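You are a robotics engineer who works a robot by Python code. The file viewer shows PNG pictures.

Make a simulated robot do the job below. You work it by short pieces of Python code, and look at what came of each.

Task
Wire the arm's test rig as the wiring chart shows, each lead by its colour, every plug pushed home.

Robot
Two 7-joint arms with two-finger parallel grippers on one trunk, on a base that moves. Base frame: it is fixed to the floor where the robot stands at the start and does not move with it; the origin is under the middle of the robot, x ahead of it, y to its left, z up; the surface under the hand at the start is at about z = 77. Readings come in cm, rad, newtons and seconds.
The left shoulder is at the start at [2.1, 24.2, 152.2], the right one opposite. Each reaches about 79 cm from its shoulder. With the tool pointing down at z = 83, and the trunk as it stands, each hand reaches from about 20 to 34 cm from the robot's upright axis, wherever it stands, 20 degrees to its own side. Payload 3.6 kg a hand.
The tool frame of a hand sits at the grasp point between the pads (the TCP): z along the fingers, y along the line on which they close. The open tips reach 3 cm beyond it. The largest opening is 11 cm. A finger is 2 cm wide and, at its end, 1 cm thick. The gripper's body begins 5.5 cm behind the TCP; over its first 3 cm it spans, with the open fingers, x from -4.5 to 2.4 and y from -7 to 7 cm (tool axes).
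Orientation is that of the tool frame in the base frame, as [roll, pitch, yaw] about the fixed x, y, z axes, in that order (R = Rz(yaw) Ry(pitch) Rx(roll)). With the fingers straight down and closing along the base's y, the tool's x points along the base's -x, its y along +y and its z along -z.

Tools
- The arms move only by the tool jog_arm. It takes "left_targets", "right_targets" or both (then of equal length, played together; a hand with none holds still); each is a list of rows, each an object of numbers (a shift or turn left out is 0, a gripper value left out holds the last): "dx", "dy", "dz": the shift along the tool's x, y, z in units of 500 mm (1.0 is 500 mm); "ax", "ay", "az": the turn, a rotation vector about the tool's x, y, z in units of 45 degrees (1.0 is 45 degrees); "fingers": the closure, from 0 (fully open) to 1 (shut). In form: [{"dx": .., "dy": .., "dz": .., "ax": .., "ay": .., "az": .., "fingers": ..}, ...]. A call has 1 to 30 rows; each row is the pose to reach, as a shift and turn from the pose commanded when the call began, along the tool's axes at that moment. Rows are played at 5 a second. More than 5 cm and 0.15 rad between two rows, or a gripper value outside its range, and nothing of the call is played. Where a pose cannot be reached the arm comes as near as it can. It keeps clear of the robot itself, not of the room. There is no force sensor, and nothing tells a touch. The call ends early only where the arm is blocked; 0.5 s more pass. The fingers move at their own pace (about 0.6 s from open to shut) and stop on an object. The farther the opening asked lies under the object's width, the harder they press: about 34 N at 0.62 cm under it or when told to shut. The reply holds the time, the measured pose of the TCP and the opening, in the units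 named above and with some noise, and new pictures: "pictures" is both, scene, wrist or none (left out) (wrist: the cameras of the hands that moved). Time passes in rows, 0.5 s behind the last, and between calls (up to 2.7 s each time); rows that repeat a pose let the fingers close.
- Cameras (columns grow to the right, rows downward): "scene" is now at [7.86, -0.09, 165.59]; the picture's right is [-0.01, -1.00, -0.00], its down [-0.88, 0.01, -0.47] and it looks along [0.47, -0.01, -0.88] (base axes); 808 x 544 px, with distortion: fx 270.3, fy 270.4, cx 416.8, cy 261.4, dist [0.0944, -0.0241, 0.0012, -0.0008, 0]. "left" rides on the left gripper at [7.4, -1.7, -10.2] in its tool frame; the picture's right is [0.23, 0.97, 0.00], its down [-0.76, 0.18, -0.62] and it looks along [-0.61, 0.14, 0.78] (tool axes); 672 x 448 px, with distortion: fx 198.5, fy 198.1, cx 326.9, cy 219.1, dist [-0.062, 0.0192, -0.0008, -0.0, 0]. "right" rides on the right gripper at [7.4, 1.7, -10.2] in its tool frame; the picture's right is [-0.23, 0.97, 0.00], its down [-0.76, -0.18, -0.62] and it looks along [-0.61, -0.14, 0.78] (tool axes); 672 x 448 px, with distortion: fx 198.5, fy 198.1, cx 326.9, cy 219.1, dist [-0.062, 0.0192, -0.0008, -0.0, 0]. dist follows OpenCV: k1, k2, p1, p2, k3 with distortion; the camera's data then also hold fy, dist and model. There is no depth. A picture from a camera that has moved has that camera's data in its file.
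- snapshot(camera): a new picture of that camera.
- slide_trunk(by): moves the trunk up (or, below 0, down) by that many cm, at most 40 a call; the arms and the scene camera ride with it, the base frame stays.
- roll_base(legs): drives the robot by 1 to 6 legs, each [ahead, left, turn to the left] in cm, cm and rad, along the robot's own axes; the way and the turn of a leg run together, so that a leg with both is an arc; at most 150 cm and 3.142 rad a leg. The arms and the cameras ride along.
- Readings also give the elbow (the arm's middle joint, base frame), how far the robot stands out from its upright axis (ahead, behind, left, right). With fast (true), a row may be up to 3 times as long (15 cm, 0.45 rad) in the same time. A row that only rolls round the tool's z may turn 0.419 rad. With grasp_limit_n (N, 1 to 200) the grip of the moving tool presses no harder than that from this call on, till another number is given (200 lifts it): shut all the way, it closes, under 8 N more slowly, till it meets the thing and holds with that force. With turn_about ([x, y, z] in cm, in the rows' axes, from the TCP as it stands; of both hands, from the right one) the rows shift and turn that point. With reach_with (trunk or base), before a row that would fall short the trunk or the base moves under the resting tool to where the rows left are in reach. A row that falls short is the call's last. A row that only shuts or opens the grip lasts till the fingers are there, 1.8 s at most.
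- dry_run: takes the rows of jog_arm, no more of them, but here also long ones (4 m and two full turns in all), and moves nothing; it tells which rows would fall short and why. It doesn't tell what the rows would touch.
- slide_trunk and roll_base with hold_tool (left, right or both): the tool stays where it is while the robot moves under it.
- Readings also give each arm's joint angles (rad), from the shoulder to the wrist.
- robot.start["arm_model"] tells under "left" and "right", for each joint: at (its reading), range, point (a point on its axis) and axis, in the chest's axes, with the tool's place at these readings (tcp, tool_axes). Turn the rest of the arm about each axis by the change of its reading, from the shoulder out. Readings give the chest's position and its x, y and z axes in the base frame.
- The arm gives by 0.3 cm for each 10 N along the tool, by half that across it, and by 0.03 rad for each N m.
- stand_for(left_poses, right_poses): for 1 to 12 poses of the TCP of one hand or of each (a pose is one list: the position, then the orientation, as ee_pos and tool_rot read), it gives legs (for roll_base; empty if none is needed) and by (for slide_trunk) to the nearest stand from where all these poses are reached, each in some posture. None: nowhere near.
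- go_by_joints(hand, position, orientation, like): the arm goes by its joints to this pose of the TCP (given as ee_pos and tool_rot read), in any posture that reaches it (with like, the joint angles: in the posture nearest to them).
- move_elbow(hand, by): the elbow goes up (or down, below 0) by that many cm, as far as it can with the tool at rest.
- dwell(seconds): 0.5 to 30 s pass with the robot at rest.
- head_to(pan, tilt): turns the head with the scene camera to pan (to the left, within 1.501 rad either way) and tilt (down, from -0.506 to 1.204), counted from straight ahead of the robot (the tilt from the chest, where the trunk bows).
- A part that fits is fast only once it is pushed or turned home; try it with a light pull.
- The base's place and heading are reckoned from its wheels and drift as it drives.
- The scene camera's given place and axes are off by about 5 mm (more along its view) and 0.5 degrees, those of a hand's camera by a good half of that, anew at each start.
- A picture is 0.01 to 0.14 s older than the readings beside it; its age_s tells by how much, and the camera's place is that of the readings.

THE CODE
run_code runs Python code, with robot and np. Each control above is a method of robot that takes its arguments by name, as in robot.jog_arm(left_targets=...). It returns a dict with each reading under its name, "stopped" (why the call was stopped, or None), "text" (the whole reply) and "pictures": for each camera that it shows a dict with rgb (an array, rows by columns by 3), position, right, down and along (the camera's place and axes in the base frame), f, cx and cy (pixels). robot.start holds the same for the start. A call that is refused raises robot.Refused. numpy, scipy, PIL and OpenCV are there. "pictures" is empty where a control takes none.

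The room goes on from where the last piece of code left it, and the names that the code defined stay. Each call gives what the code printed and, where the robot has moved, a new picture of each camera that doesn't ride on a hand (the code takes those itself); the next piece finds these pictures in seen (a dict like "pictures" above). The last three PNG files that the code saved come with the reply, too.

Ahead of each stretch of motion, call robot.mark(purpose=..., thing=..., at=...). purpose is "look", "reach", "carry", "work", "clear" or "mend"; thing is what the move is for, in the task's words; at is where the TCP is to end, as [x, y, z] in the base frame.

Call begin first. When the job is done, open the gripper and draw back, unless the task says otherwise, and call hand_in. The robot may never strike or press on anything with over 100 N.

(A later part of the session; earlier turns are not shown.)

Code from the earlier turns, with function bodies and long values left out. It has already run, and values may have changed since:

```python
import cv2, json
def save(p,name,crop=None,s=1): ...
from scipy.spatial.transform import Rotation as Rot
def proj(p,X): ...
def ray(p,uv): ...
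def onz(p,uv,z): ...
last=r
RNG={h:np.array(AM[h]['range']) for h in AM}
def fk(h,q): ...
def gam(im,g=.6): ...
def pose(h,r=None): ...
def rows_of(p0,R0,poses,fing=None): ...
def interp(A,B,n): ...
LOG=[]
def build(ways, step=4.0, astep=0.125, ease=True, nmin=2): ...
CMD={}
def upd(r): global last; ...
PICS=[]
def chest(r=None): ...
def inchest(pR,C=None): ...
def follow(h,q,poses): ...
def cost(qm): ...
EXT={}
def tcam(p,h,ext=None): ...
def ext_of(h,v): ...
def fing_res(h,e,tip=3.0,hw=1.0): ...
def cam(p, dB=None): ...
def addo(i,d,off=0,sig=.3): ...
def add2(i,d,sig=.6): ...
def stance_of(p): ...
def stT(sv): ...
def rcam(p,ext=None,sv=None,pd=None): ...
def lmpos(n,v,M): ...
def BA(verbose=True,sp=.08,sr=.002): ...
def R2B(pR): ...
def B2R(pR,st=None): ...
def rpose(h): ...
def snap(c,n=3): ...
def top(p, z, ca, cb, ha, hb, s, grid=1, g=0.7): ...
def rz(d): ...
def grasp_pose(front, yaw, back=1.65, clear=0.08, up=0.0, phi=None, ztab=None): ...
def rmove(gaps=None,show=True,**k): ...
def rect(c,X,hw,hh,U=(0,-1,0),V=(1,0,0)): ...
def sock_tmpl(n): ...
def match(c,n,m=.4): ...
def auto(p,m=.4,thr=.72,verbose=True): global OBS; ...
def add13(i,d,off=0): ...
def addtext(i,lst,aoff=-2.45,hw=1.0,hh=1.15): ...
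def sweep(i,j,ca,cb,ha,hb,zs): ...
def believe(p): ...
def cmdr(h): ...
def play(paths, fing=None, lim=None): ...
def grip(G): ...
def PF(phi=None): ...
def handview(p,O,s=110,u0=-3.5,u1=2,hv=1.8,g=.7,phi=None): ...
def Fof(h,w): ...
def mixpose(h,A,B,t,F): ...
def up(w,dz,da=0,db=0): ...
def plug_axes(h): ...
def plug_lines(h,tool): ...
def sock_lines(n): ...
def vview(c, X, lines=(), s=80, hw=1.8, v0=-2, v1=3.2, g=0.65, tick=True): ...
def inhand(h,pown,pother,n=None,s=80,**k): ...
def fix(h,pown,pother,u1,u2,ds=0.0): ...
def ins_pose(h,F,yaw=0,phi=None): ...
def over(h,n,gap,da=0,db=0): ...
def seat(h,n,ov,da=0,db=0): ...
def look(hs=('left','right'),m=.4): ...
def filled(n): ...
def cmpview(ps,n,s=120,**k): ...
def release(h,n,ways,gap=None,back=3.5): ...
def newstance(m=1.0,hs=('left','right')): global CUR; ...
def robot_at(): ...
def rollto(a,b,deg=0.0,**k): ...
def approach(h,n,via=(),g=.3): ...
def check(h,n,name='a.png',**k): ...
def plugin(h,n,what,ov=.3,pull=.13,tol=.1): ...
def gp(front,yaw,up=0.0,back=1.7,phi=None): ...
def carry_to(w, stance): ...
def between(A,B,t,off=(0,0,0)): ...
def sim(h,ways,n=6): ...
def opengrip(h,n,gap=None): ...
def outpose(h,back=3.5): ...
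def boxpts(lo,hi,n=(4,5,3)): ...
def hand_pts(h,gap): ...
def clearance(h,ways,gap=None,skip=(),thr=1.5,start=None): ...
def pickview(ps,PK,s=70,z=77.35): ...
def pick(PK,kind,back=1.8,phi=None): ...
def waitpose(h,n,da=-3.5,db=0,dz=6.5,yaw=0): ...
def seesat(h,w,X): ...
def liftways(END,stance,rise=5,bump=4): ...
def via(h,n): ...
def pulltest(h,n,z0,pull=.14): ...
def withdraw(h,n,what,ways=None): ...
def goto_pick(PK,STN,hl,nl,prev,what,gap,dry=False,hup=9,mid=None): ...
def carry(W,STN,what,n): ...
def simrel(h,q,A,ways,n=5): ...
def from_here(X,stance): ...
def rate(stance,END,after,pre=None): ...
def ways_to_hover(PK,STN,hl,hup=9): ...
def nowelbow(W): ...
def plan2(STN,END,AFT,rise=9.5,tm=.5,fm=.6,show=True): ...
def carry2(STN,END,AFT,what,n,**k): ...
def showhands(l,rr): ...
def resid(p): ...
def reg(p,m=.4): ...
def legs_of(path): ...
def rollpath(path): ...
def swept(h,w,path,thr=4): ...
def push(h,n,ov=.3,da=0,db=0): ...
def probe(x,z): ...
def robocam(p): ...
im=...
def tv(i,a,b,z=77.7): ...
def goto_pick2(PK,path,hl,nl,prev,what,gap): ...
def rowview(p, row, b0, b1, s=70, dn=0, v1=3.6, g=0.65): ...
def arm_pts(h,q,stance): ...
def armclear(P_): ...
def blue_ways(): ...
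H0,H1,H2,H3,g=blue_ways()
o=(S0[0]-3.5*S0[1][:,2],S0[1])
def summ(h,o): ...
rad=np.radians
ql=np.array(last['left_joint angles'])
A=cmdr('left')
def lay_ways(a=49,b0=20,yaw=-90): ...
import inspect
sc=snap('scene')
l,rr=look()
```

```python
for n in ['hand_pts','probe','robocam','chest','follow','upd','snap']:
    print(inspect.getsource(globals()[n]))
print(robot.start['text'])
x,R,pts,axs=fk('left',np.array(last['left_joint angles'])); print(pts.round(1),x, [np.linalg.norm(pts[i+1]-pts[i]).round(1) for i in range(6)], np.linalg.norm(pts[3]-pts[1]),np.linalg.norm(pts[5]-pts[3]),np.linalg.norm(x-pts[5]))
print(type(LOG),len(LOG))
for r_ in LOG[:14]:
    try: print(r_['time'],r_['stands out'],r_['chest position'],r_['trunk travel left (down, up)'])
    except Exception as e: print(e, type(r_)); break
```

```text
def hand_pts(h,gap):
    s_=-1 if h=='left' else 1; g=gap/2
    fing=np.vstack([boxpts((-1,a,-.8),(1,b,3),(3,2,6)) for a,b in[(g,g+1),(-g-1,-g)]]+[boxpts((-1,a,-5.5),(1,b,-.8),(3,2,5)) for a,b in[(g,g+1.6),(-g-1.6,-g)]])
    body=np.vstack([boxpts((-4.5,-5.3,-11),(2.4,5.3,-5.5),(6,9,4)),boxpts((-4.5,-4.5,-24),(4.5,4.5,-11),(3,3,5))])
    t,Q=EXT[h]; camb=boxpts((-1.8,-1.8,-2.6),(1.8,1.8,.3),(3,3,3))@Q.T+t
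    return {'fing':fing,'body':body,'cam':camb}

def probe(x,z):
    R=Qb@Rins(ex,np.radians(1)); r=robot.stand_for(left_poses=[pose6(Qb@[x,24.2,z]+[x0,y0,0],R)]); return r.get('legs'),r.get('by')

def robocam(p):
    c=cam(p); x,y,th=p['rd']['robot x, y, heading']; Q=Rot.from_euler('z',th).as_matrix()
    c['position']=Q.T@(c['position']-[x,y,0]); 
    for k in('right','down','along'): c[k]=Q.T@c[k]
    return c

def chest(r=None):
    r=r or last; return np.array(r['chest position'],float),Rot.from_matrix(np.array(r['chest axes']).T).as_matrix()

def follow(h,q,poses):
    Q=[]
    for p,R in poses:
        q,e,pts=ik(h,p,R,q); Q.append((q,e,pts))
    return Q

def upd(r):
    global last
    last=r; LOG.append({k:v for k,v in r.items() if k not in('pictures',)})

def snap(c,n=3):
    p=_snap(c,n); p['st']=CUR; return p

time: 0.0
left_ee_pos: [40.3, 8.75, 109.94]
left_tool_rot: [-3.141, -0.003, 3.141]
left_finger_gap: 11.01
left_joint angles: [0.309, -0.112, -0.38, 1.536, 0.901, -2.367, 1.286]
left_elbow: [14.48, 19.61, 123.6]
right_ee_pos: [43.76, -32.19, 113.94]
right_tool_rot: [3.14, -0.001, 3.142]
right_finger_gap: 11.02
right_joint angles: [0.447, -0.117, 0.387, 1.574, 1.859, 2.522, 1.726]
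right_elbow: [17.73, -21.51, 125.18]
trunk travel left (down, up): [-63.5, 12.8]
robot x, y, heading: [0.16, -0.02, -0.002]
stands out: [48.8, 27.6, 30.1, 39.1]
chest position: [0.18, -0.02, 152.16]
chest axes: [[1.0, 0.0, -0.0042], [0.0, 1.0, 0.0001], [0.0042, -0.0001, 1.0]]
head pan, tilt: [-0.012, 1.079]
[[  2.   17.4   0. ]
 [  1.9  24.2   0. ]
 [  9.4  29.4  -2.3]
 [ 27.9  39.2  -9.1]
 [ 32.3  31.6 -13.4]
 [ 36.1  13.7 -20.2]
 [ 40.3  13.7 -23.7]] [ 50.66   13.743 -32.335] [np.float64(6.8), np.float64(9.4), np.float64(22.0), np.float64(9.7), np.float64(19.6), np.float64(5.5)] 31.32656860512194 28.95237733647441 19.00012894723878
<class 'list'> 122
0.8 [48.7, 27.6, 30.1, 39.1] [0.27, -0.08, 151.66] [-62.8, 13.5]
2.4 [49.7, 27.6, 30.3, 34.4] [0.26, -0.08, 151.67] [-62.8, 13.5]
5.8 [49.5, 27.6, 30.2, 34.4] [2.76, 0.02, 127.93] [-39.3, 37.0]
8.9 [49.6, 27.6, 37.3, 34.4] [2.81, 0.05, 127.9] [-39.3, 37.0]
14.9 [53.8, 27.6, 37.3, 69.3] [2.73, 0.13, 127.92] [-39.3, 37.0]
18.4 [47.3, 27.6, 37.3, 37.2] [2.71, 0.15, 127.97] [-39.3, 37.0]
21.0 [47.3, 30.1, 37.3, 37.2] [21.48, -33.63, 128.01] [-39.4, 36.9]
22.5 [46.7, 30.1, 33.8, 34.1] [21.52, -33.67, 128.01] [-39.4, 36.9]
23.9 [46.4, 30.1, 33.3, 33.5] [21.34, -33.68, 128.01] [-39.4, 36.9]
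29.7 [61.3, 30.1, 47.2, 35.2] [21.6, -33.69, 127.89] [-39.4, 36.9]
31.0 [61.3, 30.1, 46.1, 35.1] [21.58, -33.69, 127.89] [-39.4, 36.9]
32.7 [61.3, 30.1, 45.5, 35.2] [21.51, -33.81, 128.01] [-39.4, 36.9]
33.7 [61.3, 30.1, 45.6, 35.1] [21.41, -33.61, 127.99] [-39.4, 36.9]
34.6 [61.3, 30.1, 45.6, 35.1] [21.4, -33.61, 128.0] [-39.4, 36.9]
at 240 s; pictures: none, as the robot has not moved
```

```python
sel=[]
for p in PICS:
    if p['cam']!='scene' and p['along'][2]<-.85: sel.append(p)
print([(p['id'],p['cam'],p['rd']['time']) for p in sel])
ids=[p for p in sel][:2]+[p for p in sel][-2:]
save(np.vstack([np.hstack([gam(p['rgb'],.6) for p in ids[:2]]),np.hstack([gam(p['rgb'],.6) for p in ids[2:]])]),'a.png')
e=[p for p in PICS if p['cam']!='scene'][:4]
save(np.vstack([np.hstack([gam(p['rgb'],.6) for p in e[:2]]),np.hstack([gam(p['rgb'],.6) for p in e[2:]])]),'b.png')
print([p['id'] for p in ids],[p['id'] for p in e])
```

```text
[(0, 'left', 5.8), (1, 'right', 5.8), (2, 'left', 18.4), (3, 'right', 18.4), (5, 'right', 18.4), (6, 'left', 21.0), (7, 'right', 21.0), (10, 'left', 22.5), (11, 'right', 22.5), (12, 'left', 23.9), (13, 'right', 23.9), (27, 'left', 48.9), (28, 'right', 48.9), (29, 'left', 51.0), (30, 'right', 51.0), (43, 'left', 76.5), (44, 'right', 76.5), (45, 'left', 79.0), (46, 'right', 79.0), (57, 'left', 103.3), (58, 'right', 103.3), (59, 'left', 105.5), (60, 'right', 105.5), (71, 'left', 129.6), (72, 'right', 129.6), (73, 'left', 131.6), (74, 'right', 131.6), (75, 'left', 134.7), (76, 'right', 134.7), (89, 'left', 155.0), (90, 'right', 155.0), (91, 'left', 157.7), (92, 'right', 157.7), (93, 'left', 160.8), (94, 'right', 160.8), (105, 'left', 184.3), (106, 'right', 184.3), (107, 'left', 186.5), (108, 'right', 186.5), (123, 'left', 218.2), (124, 'right', 218.2),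 (125, 'left', 220.2), (126, 'right', 220.2)]
[0, 1, 125, 126] [0, 1, 2, 3]
at 240 s; pictures: a.png, b.png
```

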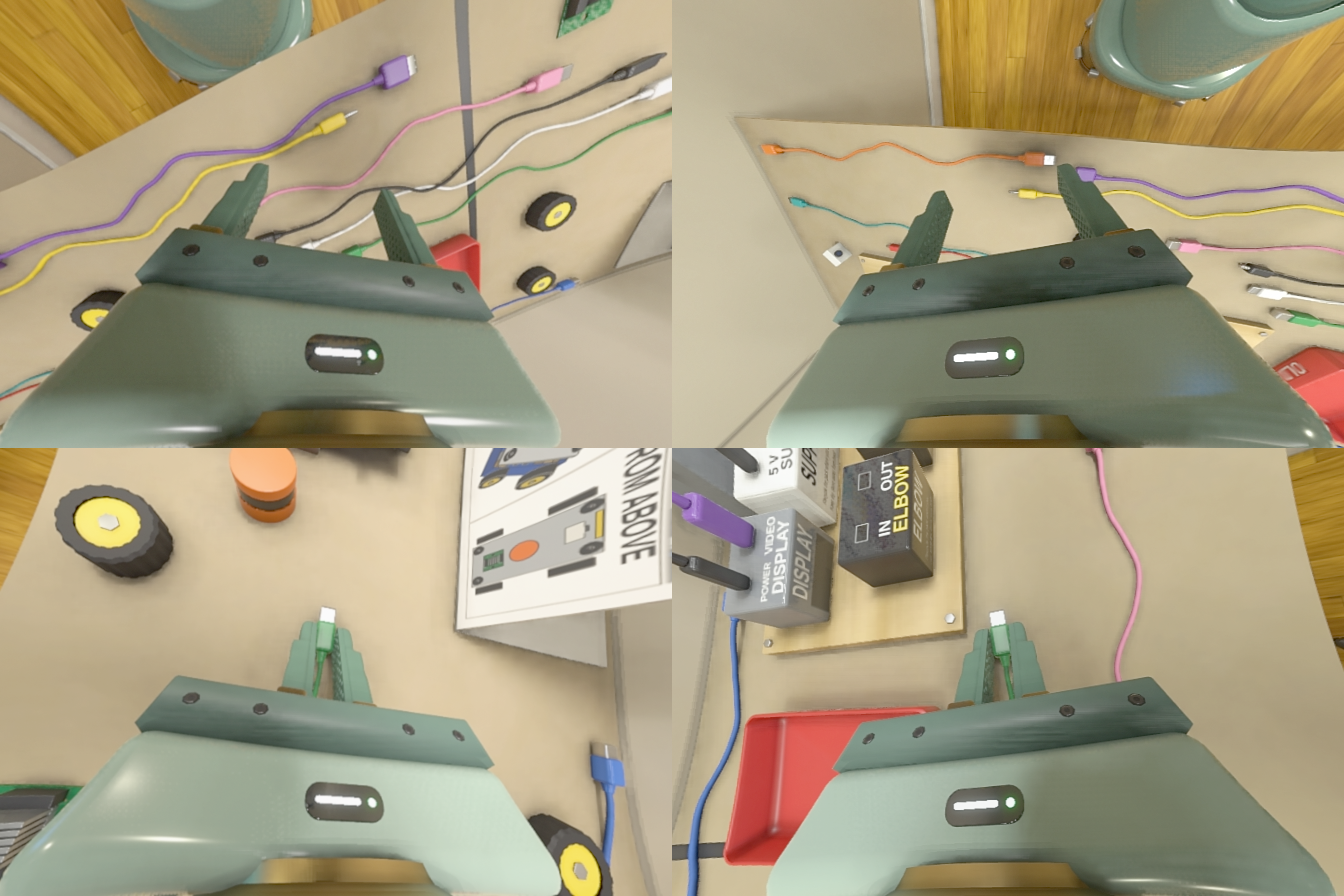

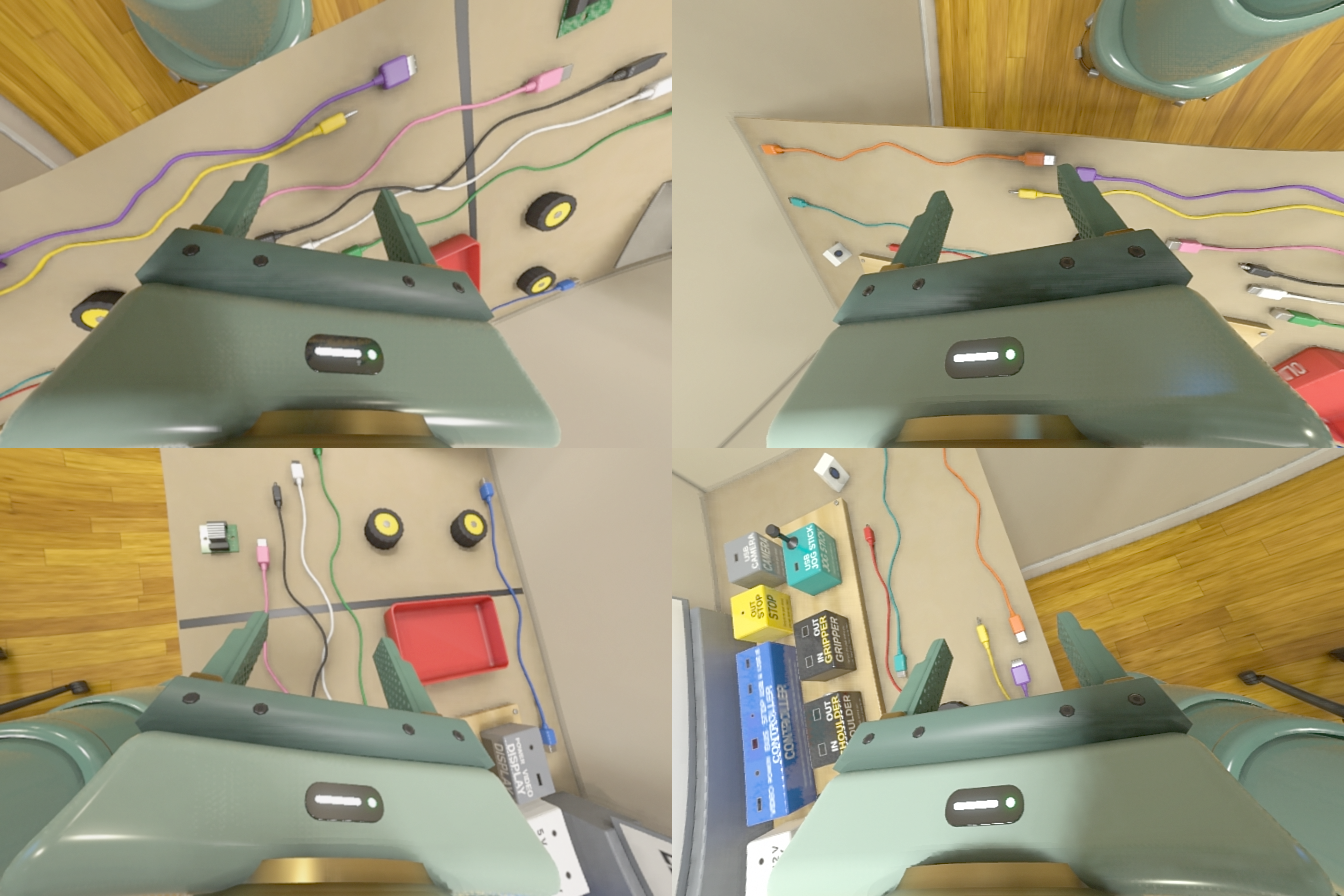

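```python
x0,y0,th=last['robot x, y, heading']; Qb=Rot.from_euler('z',th).as_matrix()
for z in(70,80,93):
    for x in(74,77,80,83,86,89,92):
        print(z,x,probe(x,z))
sc=PICS[[i for i,p in enumerate(PICS) if p['cam']=='scene'][-1]]
c=robocam(sc); print(c['position'])
for uv in[(404,369),(300,376),(500,372),(150,384),(700,376)]:
    print(uv,[onz(c,uv,z).round(1) for z in(120,100,77)])
p125=[p for p in PICS if p['id']==125][0]; p123=[p for p in PICS if p['id']==123][0]; p2=[p for p in PICS if p['id']==2][0]
save(np.hstack([top(p123,77.4,77,36,9,9,40),top(p125,77.4,77,36,9,9,40)]),'a.png')
```

```text
70 74 ([], -30.0)
70 77 ([[0.0, 0.0, -0.262]], -30.0)
70 80 ([[0.0, 0.0, -0.262]], -30.0)
70 83 ([[0.0, 0.0, -0.524]], -30.0)
70 86 ([[0.0, 7.5, 0.0], [0.0, 0.0, -0.524]], -30.0)
70 89 ([[15.0, 15.0, 0.0], [0.0, 0.0, -1.047]], -20.0)
70 92 ([[15.0, 22.5, 0.0], [0.0, 0.0, -1.047]], -20.0)
80 74 ([], -30.0)
80 77 ([], -30.0)
80 80 ([], -30.0)
80 83 ([[0.0, 0.0, -0.262]], -30.0)
80 86 ([[0.0, 0.0, -0.262]], -30.0)
80 89 ([[0.0, 0.0, -0.524]], -30.0)
80 92 ([[0.0, 7.5, 0.0], [0.0, 0.0, -0.524]], -30.0)
93 74 ([], -20.0)
93 77 ([], -20.0)
93 80 ([], -30.0)
93 83 ([], -30.0)
93 86 ([[0.0, 0.0, -0.262]], -30.0)
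93 89 ([[7.5, 0.0, 0.0], [0.0, 0.0, -0.262]], -20.0)
93 92 ([[7.5, 0.0, 0.0], [0.0, 0.0, -0.524]], -20.0)
[ 11.375  -0.467 141.4  ]
(404, 369) [array([[ 13.9,   0.4, 120. ]]), array([[ 16.3,   1.2, 100. ]]), array([[19. ,  2.2, 77. ]])]
(300, 376) [array([[ 13.7,   7.8, 120. ]]), array([[ 15.8,  15.6, 100. ]]), array([[18.3, 24.5, 77. ]])]
(500, 372) [array([[ 13.6,  -6.5, 120. ]]), array([[ 15.8, -12.2, 100. ]]), array([[ 18.2, -18.7,  77. ]])]
(150, 384) [array([[ 13.6,  17.7, 120. ]]), array([[ 15.8,  34.6, 100. ]]), array([[18.2, 54.1, 77. ]])]
(700, 376) [array([[ 13.6, -20.1, 120. ]]), array([[ 15.6, -38.4, 100. ]]), array([[ 17.9, -59.5,  77. ]])]
at 240 s; pictures: scene, a.png
```

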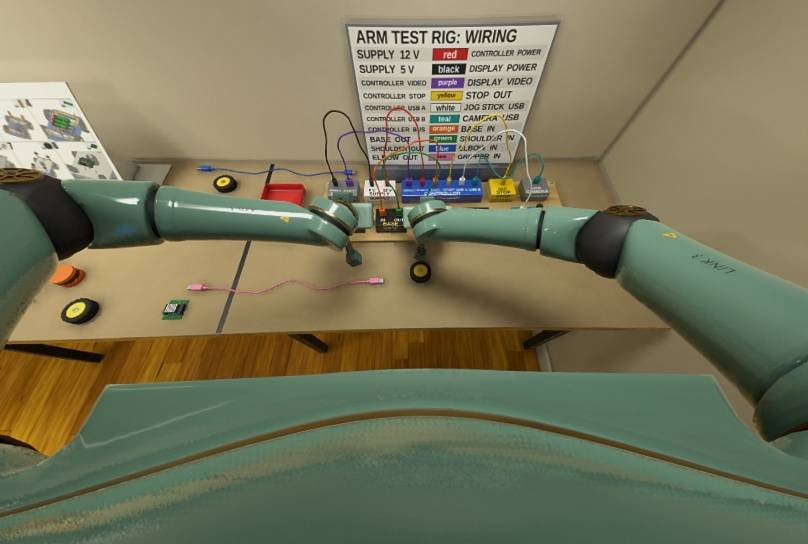

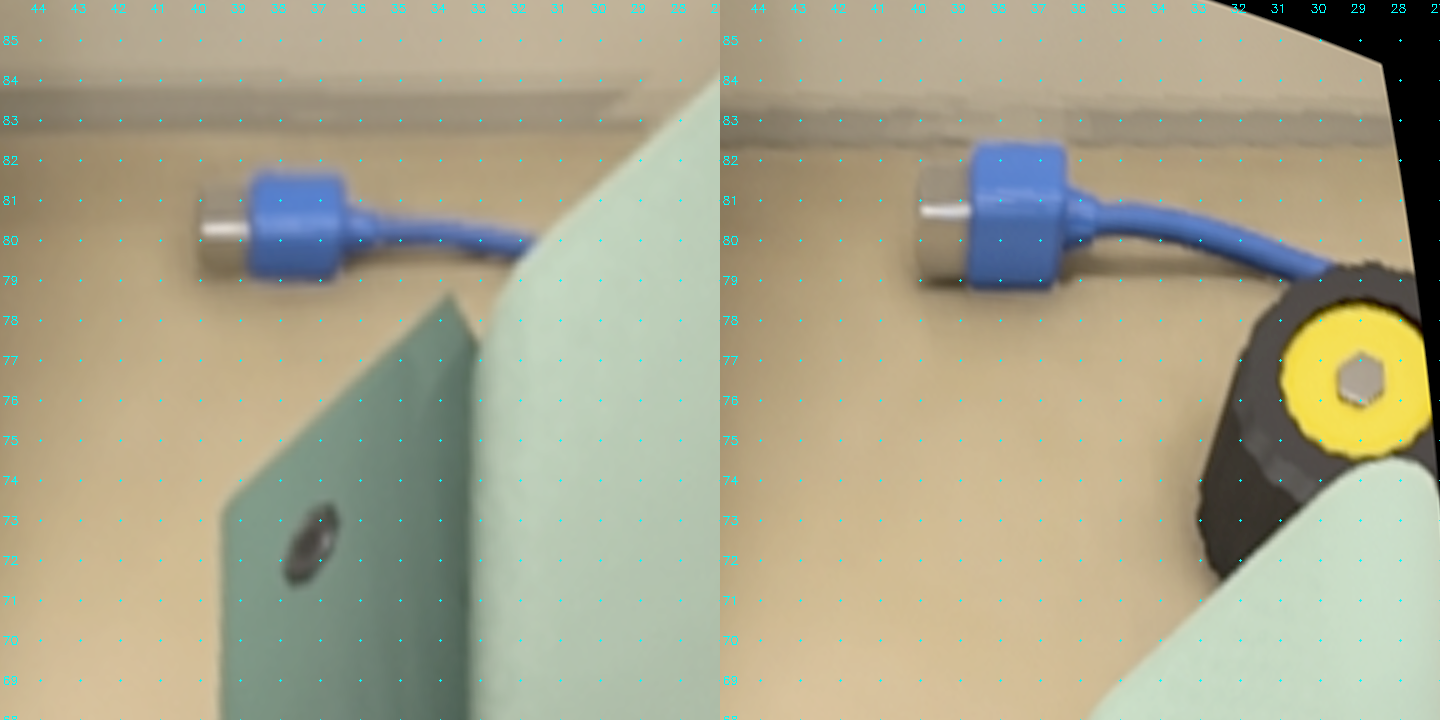

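```python
def rb(p,R): return Qb@np.array(p,float)+[x0,y0,0],Qb@R
def tipat(tip,zdir,xdir):
    z=np.array(zdir,float);z/=np.linalg.norm(z); x=np.array(xdir,float);x-=z*(x@z);x/=np.linalg.norm(x); R=np.c_[x,np.cross(z,x),z]
    return rb(np.array(tip,float)-3*z,R)
A=pose('left')
for z in(102,):
    zd=(-.7,-.5,-.5); xd=(-.5,0,1)
    ws=[tipat((40,10,z),(0,0,-1),(-1,0,0))]+[tipat((x,0,z),zd,xd) for x in np.arange(30,5,-1)]
    print(robot.dry_run(left_targets=rows_of(*A,ws))['text'])
```

```text
left hand would fall short: row 17, 18, 19, 20, 21, 22, 23, 24, 25, 26 (row 17: the arm would meet the robot's body; short by 0.9 cm and 0.0 rad; no clear posture reaches the last pose from here; it does with the base -10.0 cm ahead and 0.0 to the left; with reach_with the robot looks for a place from which the rows are in reach)
at 240 s; pictures: scene
```

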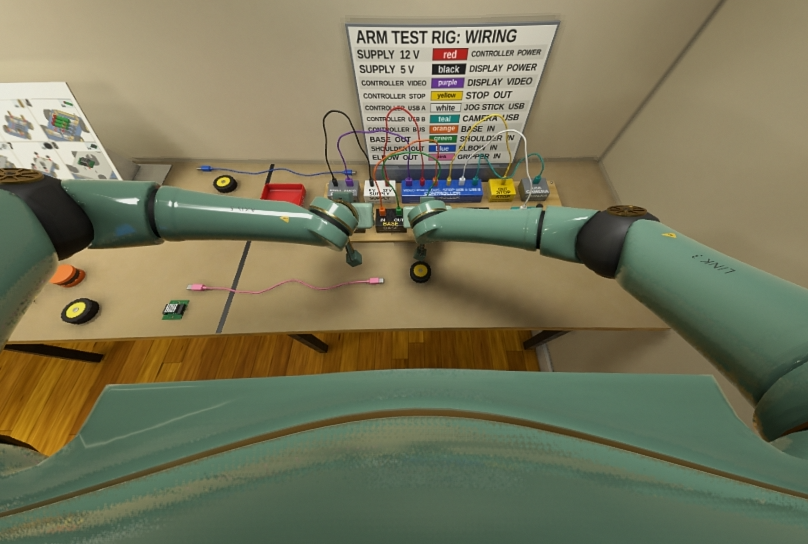

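```python
import re
def bodyprobe(z,y=0,zd=(-.8,-.6,0),xd=(0,0,1)):
    xs=np.arange(22,9,-.5)
    ws=[tipat((40,10,max(z-10,95)),(0,0,-1),(-1,0,0)),tipat((30,y,z),zd,xd)]+[tipat((x,y,z),zd,xd) for x in xs]
    t=robot.dry_run(left_targets=rows_of(*A,ws))['text']; m=re.search(r'\(row (\d+): ([^;]*); short by ([\d.]+)',t)
    if not m: return t[:100]
    k=int(m.group(1)); w=ws[k-1]; R=Qb.T@w[1]; tip=Qb.T@(w[0]-[x0,y0,0]); f=hand_pts('left',2.2)['fing']@R.T+tip
    return k,m.group(2),round(float(f[:,0].min())+float(m.group(3)),1),f[f[:,0].argmin()].round(1)
for z in(124,120,116,112,108,104,100,96,92,88):
    print(z,bodyprobe(z,zd=(-.8,-.6,0) if z>104 else (-.75,-.55,-.35)), bodyprobe(z,y=6,zd=(-.8,-.6,0) if z>104 else (-.75,-.55,-.35)))
```

```text
124 (2, 'joint 5 at its end (1 is at the shoulder)', 37.9, array([ 28.7,   1.7, 123. ])) (2, 'joint 5 at its end (1 is at the shoulder)', 36.2, array([ 28.7,   7.7, 123. ]))
120 (2, 'joint 5 at its end (1 is at the shoulder)', 36.5, array([ 28.7,   1.7, 119. ])) (2, 'joint 5 at its end (1 is at the shoulder)', 35.3, array([ 28.7,   7.7, 119. ]))
116 (2, 'joint 5 at its end (1 is at the shoulder)', 35.2, array([ 28.7,   1.7, 115. ])) (2, 'joint 5 at its end (1 is at the shoulder)', 34.3, array([ 28.7,   7.7, 115. ]))
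112 (2, 'joint 5 at its end (1 is at the shoulder)', 33.8, array([ 28.7,   1.7, 111. ])) (2, 'joint 5 at its end (1 is at the shoulder)', 33.4, array([ 28.7,   7.7, 111. ]))
108 (2, 'joint 5 at its end (1 is at the shoulder)', 32.8, array([ 28.7,   1.7, 107. ])) (2, 'joint 5 at its end (1 is at the shoulder)', 32.7, array([ 28.7,   7.7, 107. ]))
104 (13, "the arm would meet the robot's body", 16.1, array([ 15.5,   1.5, 104.9])) (16, "the arm would meet the robot's body", 14.4, array([ 14. ,   7.5, 104.9]))
100 (19, "the arm would meet the robot's body", 13.2, array([ 12.5,   1.5, 100.9])) (23, "the arm would meet the robot's body", 11.2, array([ 10.5,   7.5, 100.9]))
96 every row is in reach every row is in reach
92 every row is in reach every row is in reach
88 every row is in reach every row is in reach
at 240 s; pictures: scene
```

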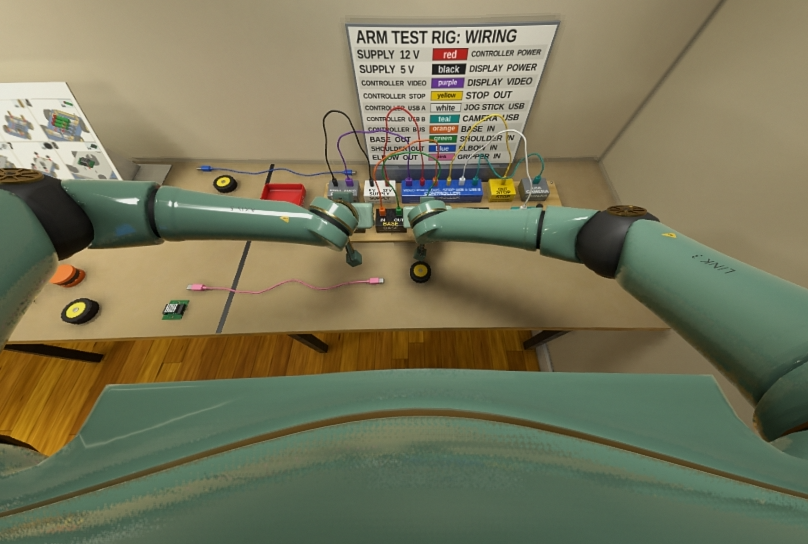

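```python
for z in(84,77,70):
    print(z,bodyprobe(z,zd=(-.55,-.35,-.75),xd=(-1,0,0)))
tc=tcam(p125,'left',EXT['left'])
def onx(uv,x):
    d=ray(tc,uv); return (tc['position']+d*(x-tc['position'][0])/d[0]).round(2)
for uv in[(176,228),(135,274),(464,272),(494,319),(146,284),(490,328),(2,412),(560,425),(40,365),(530,378)]:
    print(uv,onx(uv,1.5),onx(uv,2.4),onx(uv,3.0))
print(tc['position'])
# wheel top: hub seen in picture 125 and picture 2
c125=rcam(p125); c2=rcam(p2)
h125=onz(c125,proj(c125,[[76.55,28.95,77.4]])[0],79.5); print('hub at z 79.5',h125, c125['position'])
for z in(79,79.5,80): print(z,onz(c125,proj(c125,[[76.55,28.95,77.4]])[0],z).round(2),onz(c2,(470,526-448),z).round(2))
save(np.hstack([top(p2,77.4,76,32,9,9,40),top(p2,77.4,76,-3,9,9,40)]),'a.png')
# the right gripper seen from the left camera with the model's box drawn in
l,rr=look(); cl_=rcam(l); tr=rcam(rr)['tool']; im=cv2.resize(gam(l['rgb'],.7),None,fx=3,fy=3,interpolation=cv2.INTER_CUBIC)
for lo,hi in[((-4.5,-5.3,-11),(2.4,5.3,-5.5))]:
    C=np.array([[x,y,z] for x in(lo[0],hi[0]) for y in(lo[1],hi[1]) for z in(lo[2],hi[2])])
    for i in range(8):
        for j in range(i):
            if (C[i]!=C[j]).sum()==1:
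                pp=proj(cl_,(C[i]+np.outer(np.linspace(0,1,20),C[j]-C[i]))@tr[1].T+tr[0]); cv2.polylines(im,[((pp+.5)*3).astype(np.int32)],False,(255,0,255),1)
save(im[100:900,:1000],'b.png')
```

```text
84 (23, "the arm would meet the robot's body", 11.7, array([11.2,  1.2, 84. ]))
77 (25, "the arm would meet the robot's body", 10.7, array([10.2,  1.2, 77. ]))
70 (25, "the arm would meet the robot's body", 10.8, array([10.2,  1.2, 70. ]))
Traceback (most recent call last):
  File "code103", line 3, in <module>
    tc=tcam(p125,'left',EXT['left'])
  File "code17", line 34, in tcam
    t,R=(ext or EXT)[h]; c=dict(p); c['position']=t; c['right'],c['down'],c['along']=R.T; return c
        ~~~~~~~~~~~~^^^
TypeError: tuple indices must be integers or slices, not str
at 240 s; pictures: scene
```

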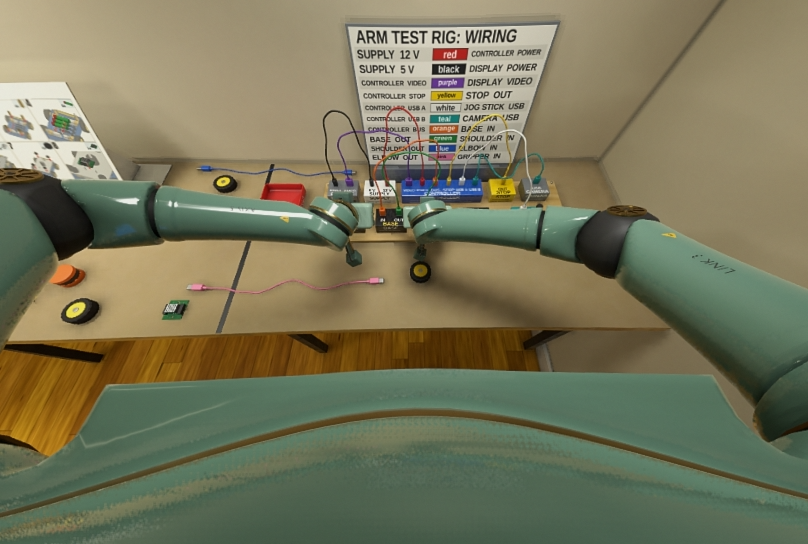

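```python
tc=tcam(p125,'left')
def onx(uv,x):
    d=ray(tc,uv); return (tc['position']+d*(x-tc['position'][0])/d[0]).round(2)
for uv in[(176,228),(135,274),(464,272),(494,319),(146,284),(490,328),(2,412),(560,425),(40,365),(530,378)]:
    print(uv,onx(uv,1.5),onx(uv,2.4),onx(uv,3.0))
print(tc['position'])
c125=rcam(p125); c2=rcam(p2); print(c125['position'],c2['position'])
for z in(79,79.5,80): print(z,onz(c125,proj(c125,[[76.55,28.95,77.4]])[0],z).round(2),onz(c2,(470,526-448),z).round(2))
save(np.hstack([top(p2,77.4,76,32,9,9,40),top(p2,77.4,76,-3,9,9,40)]),'a.png')
l,rr=look(); cl_=rcam(l); tr=rcam(rr)['tool']; im=cv2.resize(gam(l['rgb'],.7),None,fx=3,fy=3,interpolation=cv2.INTER_CUBIC)
for lo,hi in[((-4.5,-5.3,-11),(2.4,5.3,-5.5))]:
    C=np.array([[x,y,z] for x in(lo[0],hi[0]) for y in(lo[1],hi[1]) for z in(lo[2],hi[2])])
    for i in range(8):
        for j in range(i):
            if (C[i]!=C[j]).sum()==1:
                pp=proj(cl_,(C[i]+np.outer(np.linspace(0,1,20),C[j]-C[i]))@tr[1].T+tr[0]); cv2.polylines(im,[((pp+.5)*3).astype(np.int32)],False,(255,0,255),1)
save(im[100:900,:1000],'b.png')
```

```text
(176, 228) [[  1.5   -7.53 -16.16]] [[  2.4   -6.63 -15.26]] [[  3.    -6.03 -14.66]]
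(135, 274) [[  1.5   -7.53 -16.16]] [[  2.4   -6.63 -15.26]] [[  3.    -6.03 -14.66]]
(464, 272) [[  1.5   -7.53 -16.16]] [[  2.4   -6.63 -15.26]] [[  3.    -6.03 -14.66]]
(494, 319) [[  1.5   -7.53 -16.16]] [[  2.4   -6.63 -15.26]] [[  3.    -6.03 -14.66]]
(146, 284) [[  1.5   -7.53 -16.16]] [[  2.4   -6.63 -15.26]] [[  3.    -6.03 -14.66]]
(490, 328) [[  1.5   -7.53 -16.16]] [[  2.4   -6.63 -15.26]] [[  3.    -6.03 -14.66]]
(2, 412) [[  1.5   -7.53 -16.16]] [[  2.4   -6.63 -15.26]] [[  3.    -6.03 -14.66]]
(560, 425) [[  1.5   -7.53 -16.16]] [[  2.4   -6.63 -15.26]] [[  3.    -6.03 -14.66]]
(40, 365) [[  1.5   -7.53 -16.16]] [[  2.4   -6.63 -15.26]] [[  3.    -6.03 -14.66]]
(530, 378) [[  1.5   -7.53 -16.16]] [[  2.4   -6.63 -15.26]] [[  3.    -6.03 -14.66]]
[  7.426  -1.599 -10.236]
[49.443 40.472 92.295] [ 42.048   9.067 101.958]
79 [[73.64 30.19 79.  ]] [[72.93 29.51 79.  ]]
79.5 [[72.73 30.57 79.5 ]] [[72.25 29.07 79.5 ]]
80 [[71.82 30.96 80.  ]] [[71.58 28.62 80.  ]]
141 left n 16 rms 0.15 seen-cmd [-0.04  0.05  0.1 ] [ 1. -1.  1.] PD [-0.03  0.02 -0.07]
142 right n 12 rms 0.18 seen-cmd [ 0.05 -0.02 -0.21] [-2.  7.  5.] PD [-0.01  0.1  -0.01]
at 240 s; pictures: a.png, b.png
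```

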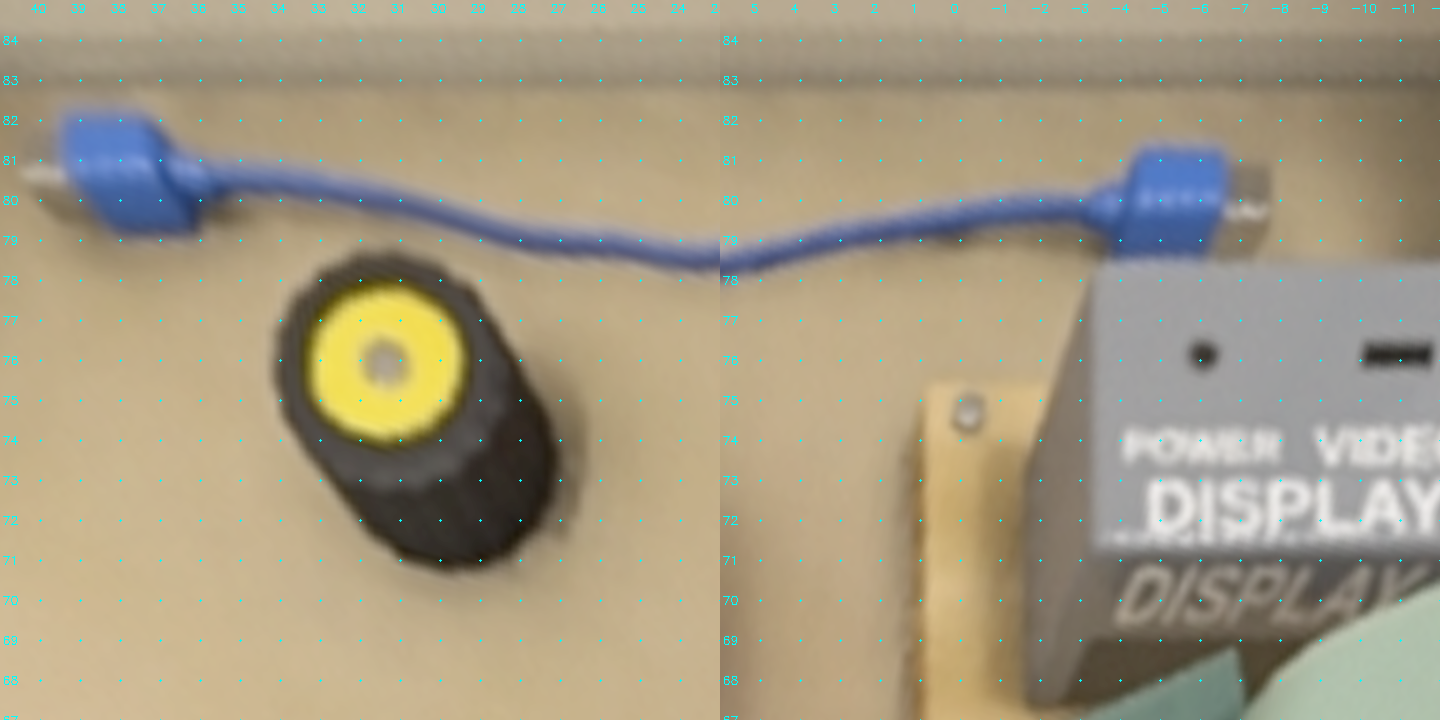

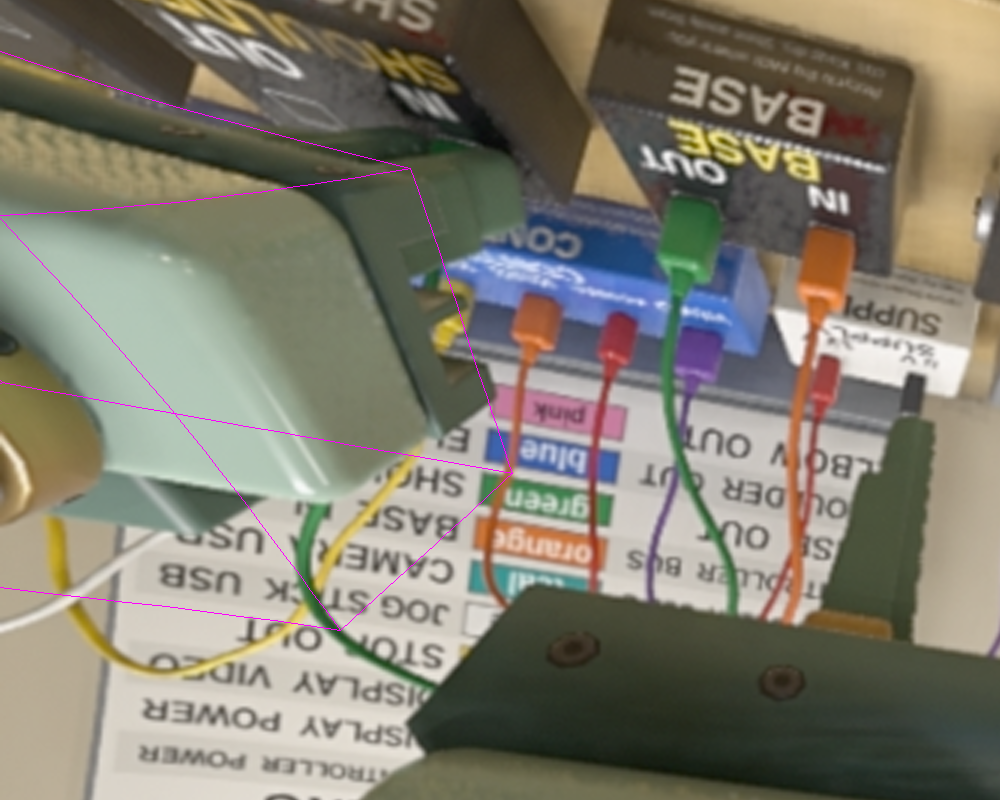

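```python
def vchest(stance,zc):
    Q=rz(stance[2]); return np.array([stance[0],stance[1],zc])+Q@[2.84+(128-zc)*.108,-.3,0],Q@Rot.from_euler('y',.0772+(128-zc)*.0032).as_matrix()
def vsim(h,q,seq,n=6):
    # seq: [(chest,pose),...] in the rig frame; the first is the start
    out=[]
    for (C0,A),(C1,B) in zip(seq[:-1],seq[1:]):
        for i,t in enumerate(follow(h,q,interp(inchest(A,C0),inchest(B,C1),n))):
            q=t[0]; u=(i+1)/n; c=C0[0]*(1-u)+C1[0]*u; out.append((q,t[1],c+t[2][[1,3,5]]@C1[1].T))
    return out
def ride(w,C0,C1):
    p,R=inchest(w,C0); return C1[0]+C1[1]@p,C1[1]@R
def corner(c,yaw,up=0,phi=46): return gp(c,yaw,up=up,back=0,phi=np.radians(phi))
print(B2R(chest()),vchest(robot_at(),128))
STN=(16,16.2,0); ZC=105
PRE={'left':corner((57,39),77,12),'right':corner((58,3.5),-83,12,27)}
IN={'left':[corner((70,39),77,11),corner((77.5,37.6),77,8),corner((79.15,36.85),77,4.5)],'right':[corner((71,3.5),-83,11,27),corner((77.8,1.5),-83,8,32),corner((78.65,-4.4),-83,4.5)]}
GG={'left':corner((79.15,36.85),77),'right':corner((78.65,-4.4),-83)}
Cn=vchest(robot_at(),128); Cl=vchest(robot_at(),ZC); Cs=vchest(STN,ZC)
for hold in(0,1):
  for h in('left','right'):
    Pn=carry_to(PRE[h],STN); P1=Pn if hold else up(Pn,128-ZC); o=outpose(h) if h=='right' else cmdr(h)
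    seq=[(Cn,cmdr(h)),(Cn,o),(Cn,between(o,P1,.5,(0,0,3))),(Cn,P1),(Cl,Pn)]
    o1=vsim(h,np.array(last[h+'_joint angles']),seq); o2=vsim(h,o1[-1][0],[(Cs,w) for w in [PRE[h]]+IN[h]+[GG[h]]])
    print(hold,h,summ(h,o1),'elbow',o1[-1][2][1].round(0)); print('    ',summ(h,o2),'elbow',o2[0][2][1].round(0),o2[-1][2][1].round(0),[armclear(t[2]) for t in o2[::4]+o2[-1:]])
for h in PRE: print(h,clearance(h,IN[h]+[GG[h]],gap=4.8,start=PRE[h],skip=['table'],thr=3))
```

```text
(array([  4.765, -25.484, 128.02 ]), array([[ 0.997,  0.003,  0.077],
       [-0.003,  1.   ,  0.   ],
       [-0.077, -0.   ,  0.997]])) (array([  4.76 , -25.446, 128.   ]), array([[ 0.997, -0.002,  0.077],
       [ 0.002,  1.   ,  0.   ],
       [-0.077,  0.   ,  0.997]]))
0 left mar 0.37(j5) q4 1.83 q6 -2.30..-1.40 err 0.000 end [ 2.27  0.38 -2.14  2.13  2.5  -2.29  0.59] elbow [ 35.   8. 119.]
     mar 0.39(j5) q4 0.89 q6 -2.40..-2.17 err 0.000 end [ 1.62  0.08 -1.86  0.89  1.78 -2.17 -0.2 ] elbow [ 50.  49. 118.] [ 54.  40. 101.] [{}, {'roverchart': 4.0}, {'roverchart': 2.4}, {'wallB': 4.8, 'roverchart': 3.3}, {'wallB': 3.7, 'roverchart': 4.3}, {'wallB': 3.5, 'roverchart': 4.9}, {'wallB': 3.5, 'roverchart': 5.4}]
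0 right mar 0.24(j5) q4 1.29 q6 -2.38..-1.28 err 0.000 end [ 2.03  0.33 -1.76  1.9   2.62 -2.37  0.7 ] elbow [ 38. -57. 113.]
     mar 0.27(j5) q4 0.75 q6 -2.55..-2.36 err 0.000 end [ 1.52  0.03 -1.61  0.75  1.69 -2.36 -0.11] elbow [ 53. -15. 113.] [54. -6. 98.] [{}, {'blackarch': 5.4}, {'blackarch': 2.4}, {'wallB': 2.7, 'blackarch': 1.5}, {'wallB': 2.4, 'blackarch': 0.9}, {'wallB': 2.4, 'blackarch': 1.0}, {'wallB': 2.4, 'blackarch': 1.3}]
1 left mar 0.23(j3) q4 1.75 q6 -2.16..-1.38 err 0.000 end [ 2.33  0.34 -2.21  2.13  2.45 -2.16  0.5 ] elbow [ 35.   7. 121.]
     mar 0.36(j3) q4 0.89 q6 -2.25..-2.06 err 0.000 end [ 1.69  0.06 -2.03  0.89  1.88 -2.06 -0.23] elbow [ 49.  48. 120.] [ 54.  39. 103.] [{}, {'roverchart': 5.2}, {'roverchart': 3.3}, {'wallB': 4.8, 'roverchart': 3.9}, {'wallB': 3.7, 'roverchart': 4.8}, {'wallB': 3.5, 'roverchart': 5.4}, {'wallB': 3.5, 'roverchart': 5.8}]
1 right mar 0.29(j5) q4 1.29 q6 -2.22..-1.28 err 0.000 end [ 2.11  0.31 -1.86  1.9   2.57 -2.22  0.59] elbow [ 38. -57. 116.]
     mar 0.31(j5) q4 0.75 q6 -2.37..-2.24 err 0.000 end [ 1.6   0.01 -1.84  0.75  1.84 -2.24 -0.14] elbow [ 52. -15. 115.] [ 54.  -6. 100.] [{}, {}, {'blackarch': 3.0}, {'wallB': 2.7, 'blackarch': 1.7}, {'wallB': 2.4, 'blackarch': 1.0}, {'wallB': 2.4, 'blackarch': 1.1}, {'wallB': 2.4, 'blackarch': 1.4}]
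left {'fing:wh2': 1.58, 'fing:wallB': 1.42, 'body:wh2': 0.83, 'body:wallB': 0.73}
right {'fing:board': 0.65, 'fing:back': 2.04, 'fing:wallB': 1.74, 'fing:blackarch': 2.87, 'body:back': 2.63, 'body:tray': 1.86, 'body:wallB': 0.75, 'body:blackarch': 1.85, 'body:DPOW': 2.34, 'cam:blackarch': 2.22}
at 240 s; pictures: none, as the robot has not moved
```

```python
def preways():
    W={}
    for h in PRE:
        Pn=carry_to(PRE[h],STN)
        if h=='right': o=outpose(h); W[h]=[o,between(o,Pn,.5,(0,0,3)),Pn]
        else: o=cmdr(h); W[h]=[between(o,Pn,.12,(-.5,0,0)),between(o,Pn,.55,(0,0,2.5)),Pn]
    return W
sv=CMD['right']; CMD['right']=R2B(seat('right','SH_IN',-.03)); W=preways()
for h in W: print(h,clearance(h,W[h],gap=2.3,skip=['SH_IN'] if h=='right' else [],thr=2.5),clearance(h,W[h][1:],gap=4.8,start=W[h][0],thr=2.5))
CMD['right']=sv
rmove(**W,frm='cmd',dry=True)
ps_,_=build({h:[cmdr(h)]+W[h] for h in W},2,.06)
from scipy.spatial.distance import cdist
def handgap(wl,wr,gl=4.8,gr=4.4):
    X=[np.vstack(list(hand_pts(h,g).values()))@w[1].T+w[0] for h,w,g in(('left',wl,gl),('right',wr,gr))]; return cdist(*X).min()
print([round(float(np.linalg.norm((a[0]-19*a[1][:,2])-(b[0]-19*b[1][:,2]))),1) for a,b in zip(ps_['left'],ps_['right'])])
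print(swept('left',W['left'][-1],[(4,12,0),STN],6),swept('right',W['right'][-1],[(4,12,0),STN],6))
```

```text
left {} {}
right {'fing:front': 1.02} {'fing:SH_IN': 2.37}
left q [ 1.62  0.23 -2.33  1.75  1.88 -1.98  0.52] margin 0.23 q6max -1.39 err 0.000 elbow b 4..14 z>117
right q [ 1.45  0.24 -1.94  1.61  1.9  -1.99  0.43] margin 0.59 q6max -1.26 err 0.000 elbow b -58..-53 z>110
DRY 21 every row is in reach
[18.8, 18.7, 18.7, 18.7, 18.7, 18.7, 18.8, 18.9, 19.0, 19.2, 19.4, 19.5, 19.6, 19.7, 19.8, 19.8, 19.8, 19.8, 19.7, 19.6, 19.5, 19.3, 19.1, 18.8, 18.5, 18.2, 17.8, 17.5, 17.1, 16.7, 16.2, 15.8, 15.4, 15.0, 14.6, 14.3, 13.9, 13.6, 13.3, 13.1, 12.9, 12.8]
{} {}
at 240 s; pictures: scene
```

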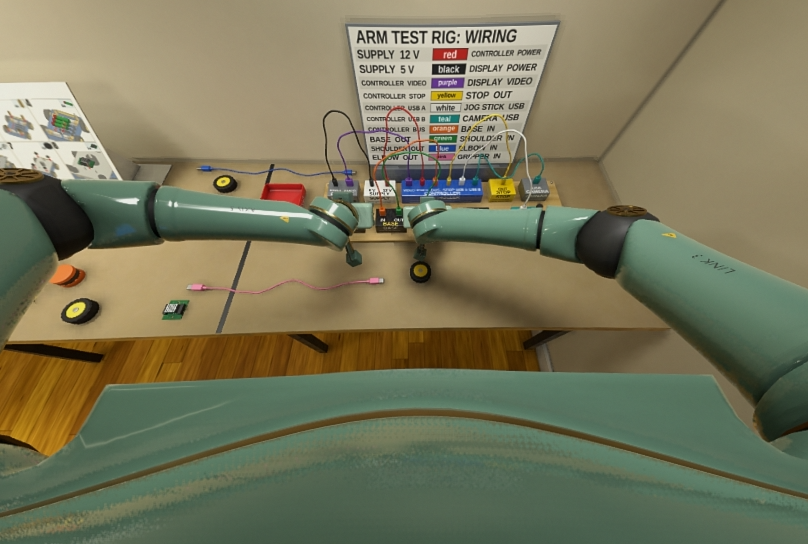

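```python
robot.mark(purpose='clear',thing='green lead',at=R2B(outpose('right'))[0].tolist()); opengrip('right','SH_IN')
W=preways()
robot.mark(purpose='reach',thing='blue lead',at=R2B(GG['left'])[0].tolist())
rmove(**W,frm='cmd',gaps={'left':[last['left_finger_gap'],4.8,4.8],'right':[last['right_finger_gap'],3.5,4.4]})
r=robot.slide_trunk(by=-23,hold_tool='both'); upd(r); print(r['text'])
for h in CMD: CMD[h]=pose(h); print(h,(cmdr(h)[0]-W[h][-1][0]).round(2))
print(B2R(chest()),vchest(robot_at(),105))
```

```text
right t 240.6 read-cmd [ 0.05 -0.3   0.1 ] [-1. -0. -6.] gap 2.17
left t 245.2 err [-0.09 -0.11  0.09] [-2.  2. -2.] gap 4.78 q [ 1.57  0.27 -2.27  1.76  1.88 -2.07  0.55]
right t 245.2 err [-0.04 -0.03 -0.1 ] [ 0. -3.  0.] gap 4.35 q [ 1.43  0.25 -1.92  1.62  1.89 -2.02  0.45]
time: 249.2
left_ee_pos: [43.74, 5.4, 91.96]
left_tool_rot: [3.141, -0.799, 1.546]
left_finger_gap: 4.78
left_joint angles: [2.492, 0.358, -2.142, 2.318, 2.552, -2.203, 0.7]
left_elbow: [38.99, 15.92, 121.05]
right_ee_pos: [51.83, -27.21, 92.2]
right_tool_rot: [-3.138, -0.472, -1.248]
right_finger_gap: 4.35
right_joint angles: [2.285, 0.321, -1.82, 2.082, 2.632, -2.197, 0.75]
right_elbow: [54.34, -46.48, 116.15]
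trunk travel left (down, up): [-16.4, 59.9]
robot x, y, heading: [8.3, -23.62, 0.204]
stands out: [48.2, 30.7, 40.1, 37.6]
chest position: [18.94, -21.91, 105.16]
chest axes: [[0.9367, 0.1913, -0.2933], [-0.2001, 0.9798, 0.0], [0.2873, 0.0587, 0.956]]
head pan, tilt: [-0.012, 1.08]
left [-0.08 -0.13  0.19]
right [-0.04 -0.1   0.1 ]
(array([ 12.677, -25.643, 105.16 ]), array([[ 0.956,  0.003,  0.293],
       [-0.003,  1.   , -0.001],
       [-0.293, -0.   ,  0.956]])) (array([  7.234, -25.462, 105.   ]), array([[ 0.989,  0.   ,  0.15 ],
       [-0.   ,  1.   , -0.   ],
       [-0.15 ,  0.   ,  0.989]]))
at 249 s; pictures: scene
```

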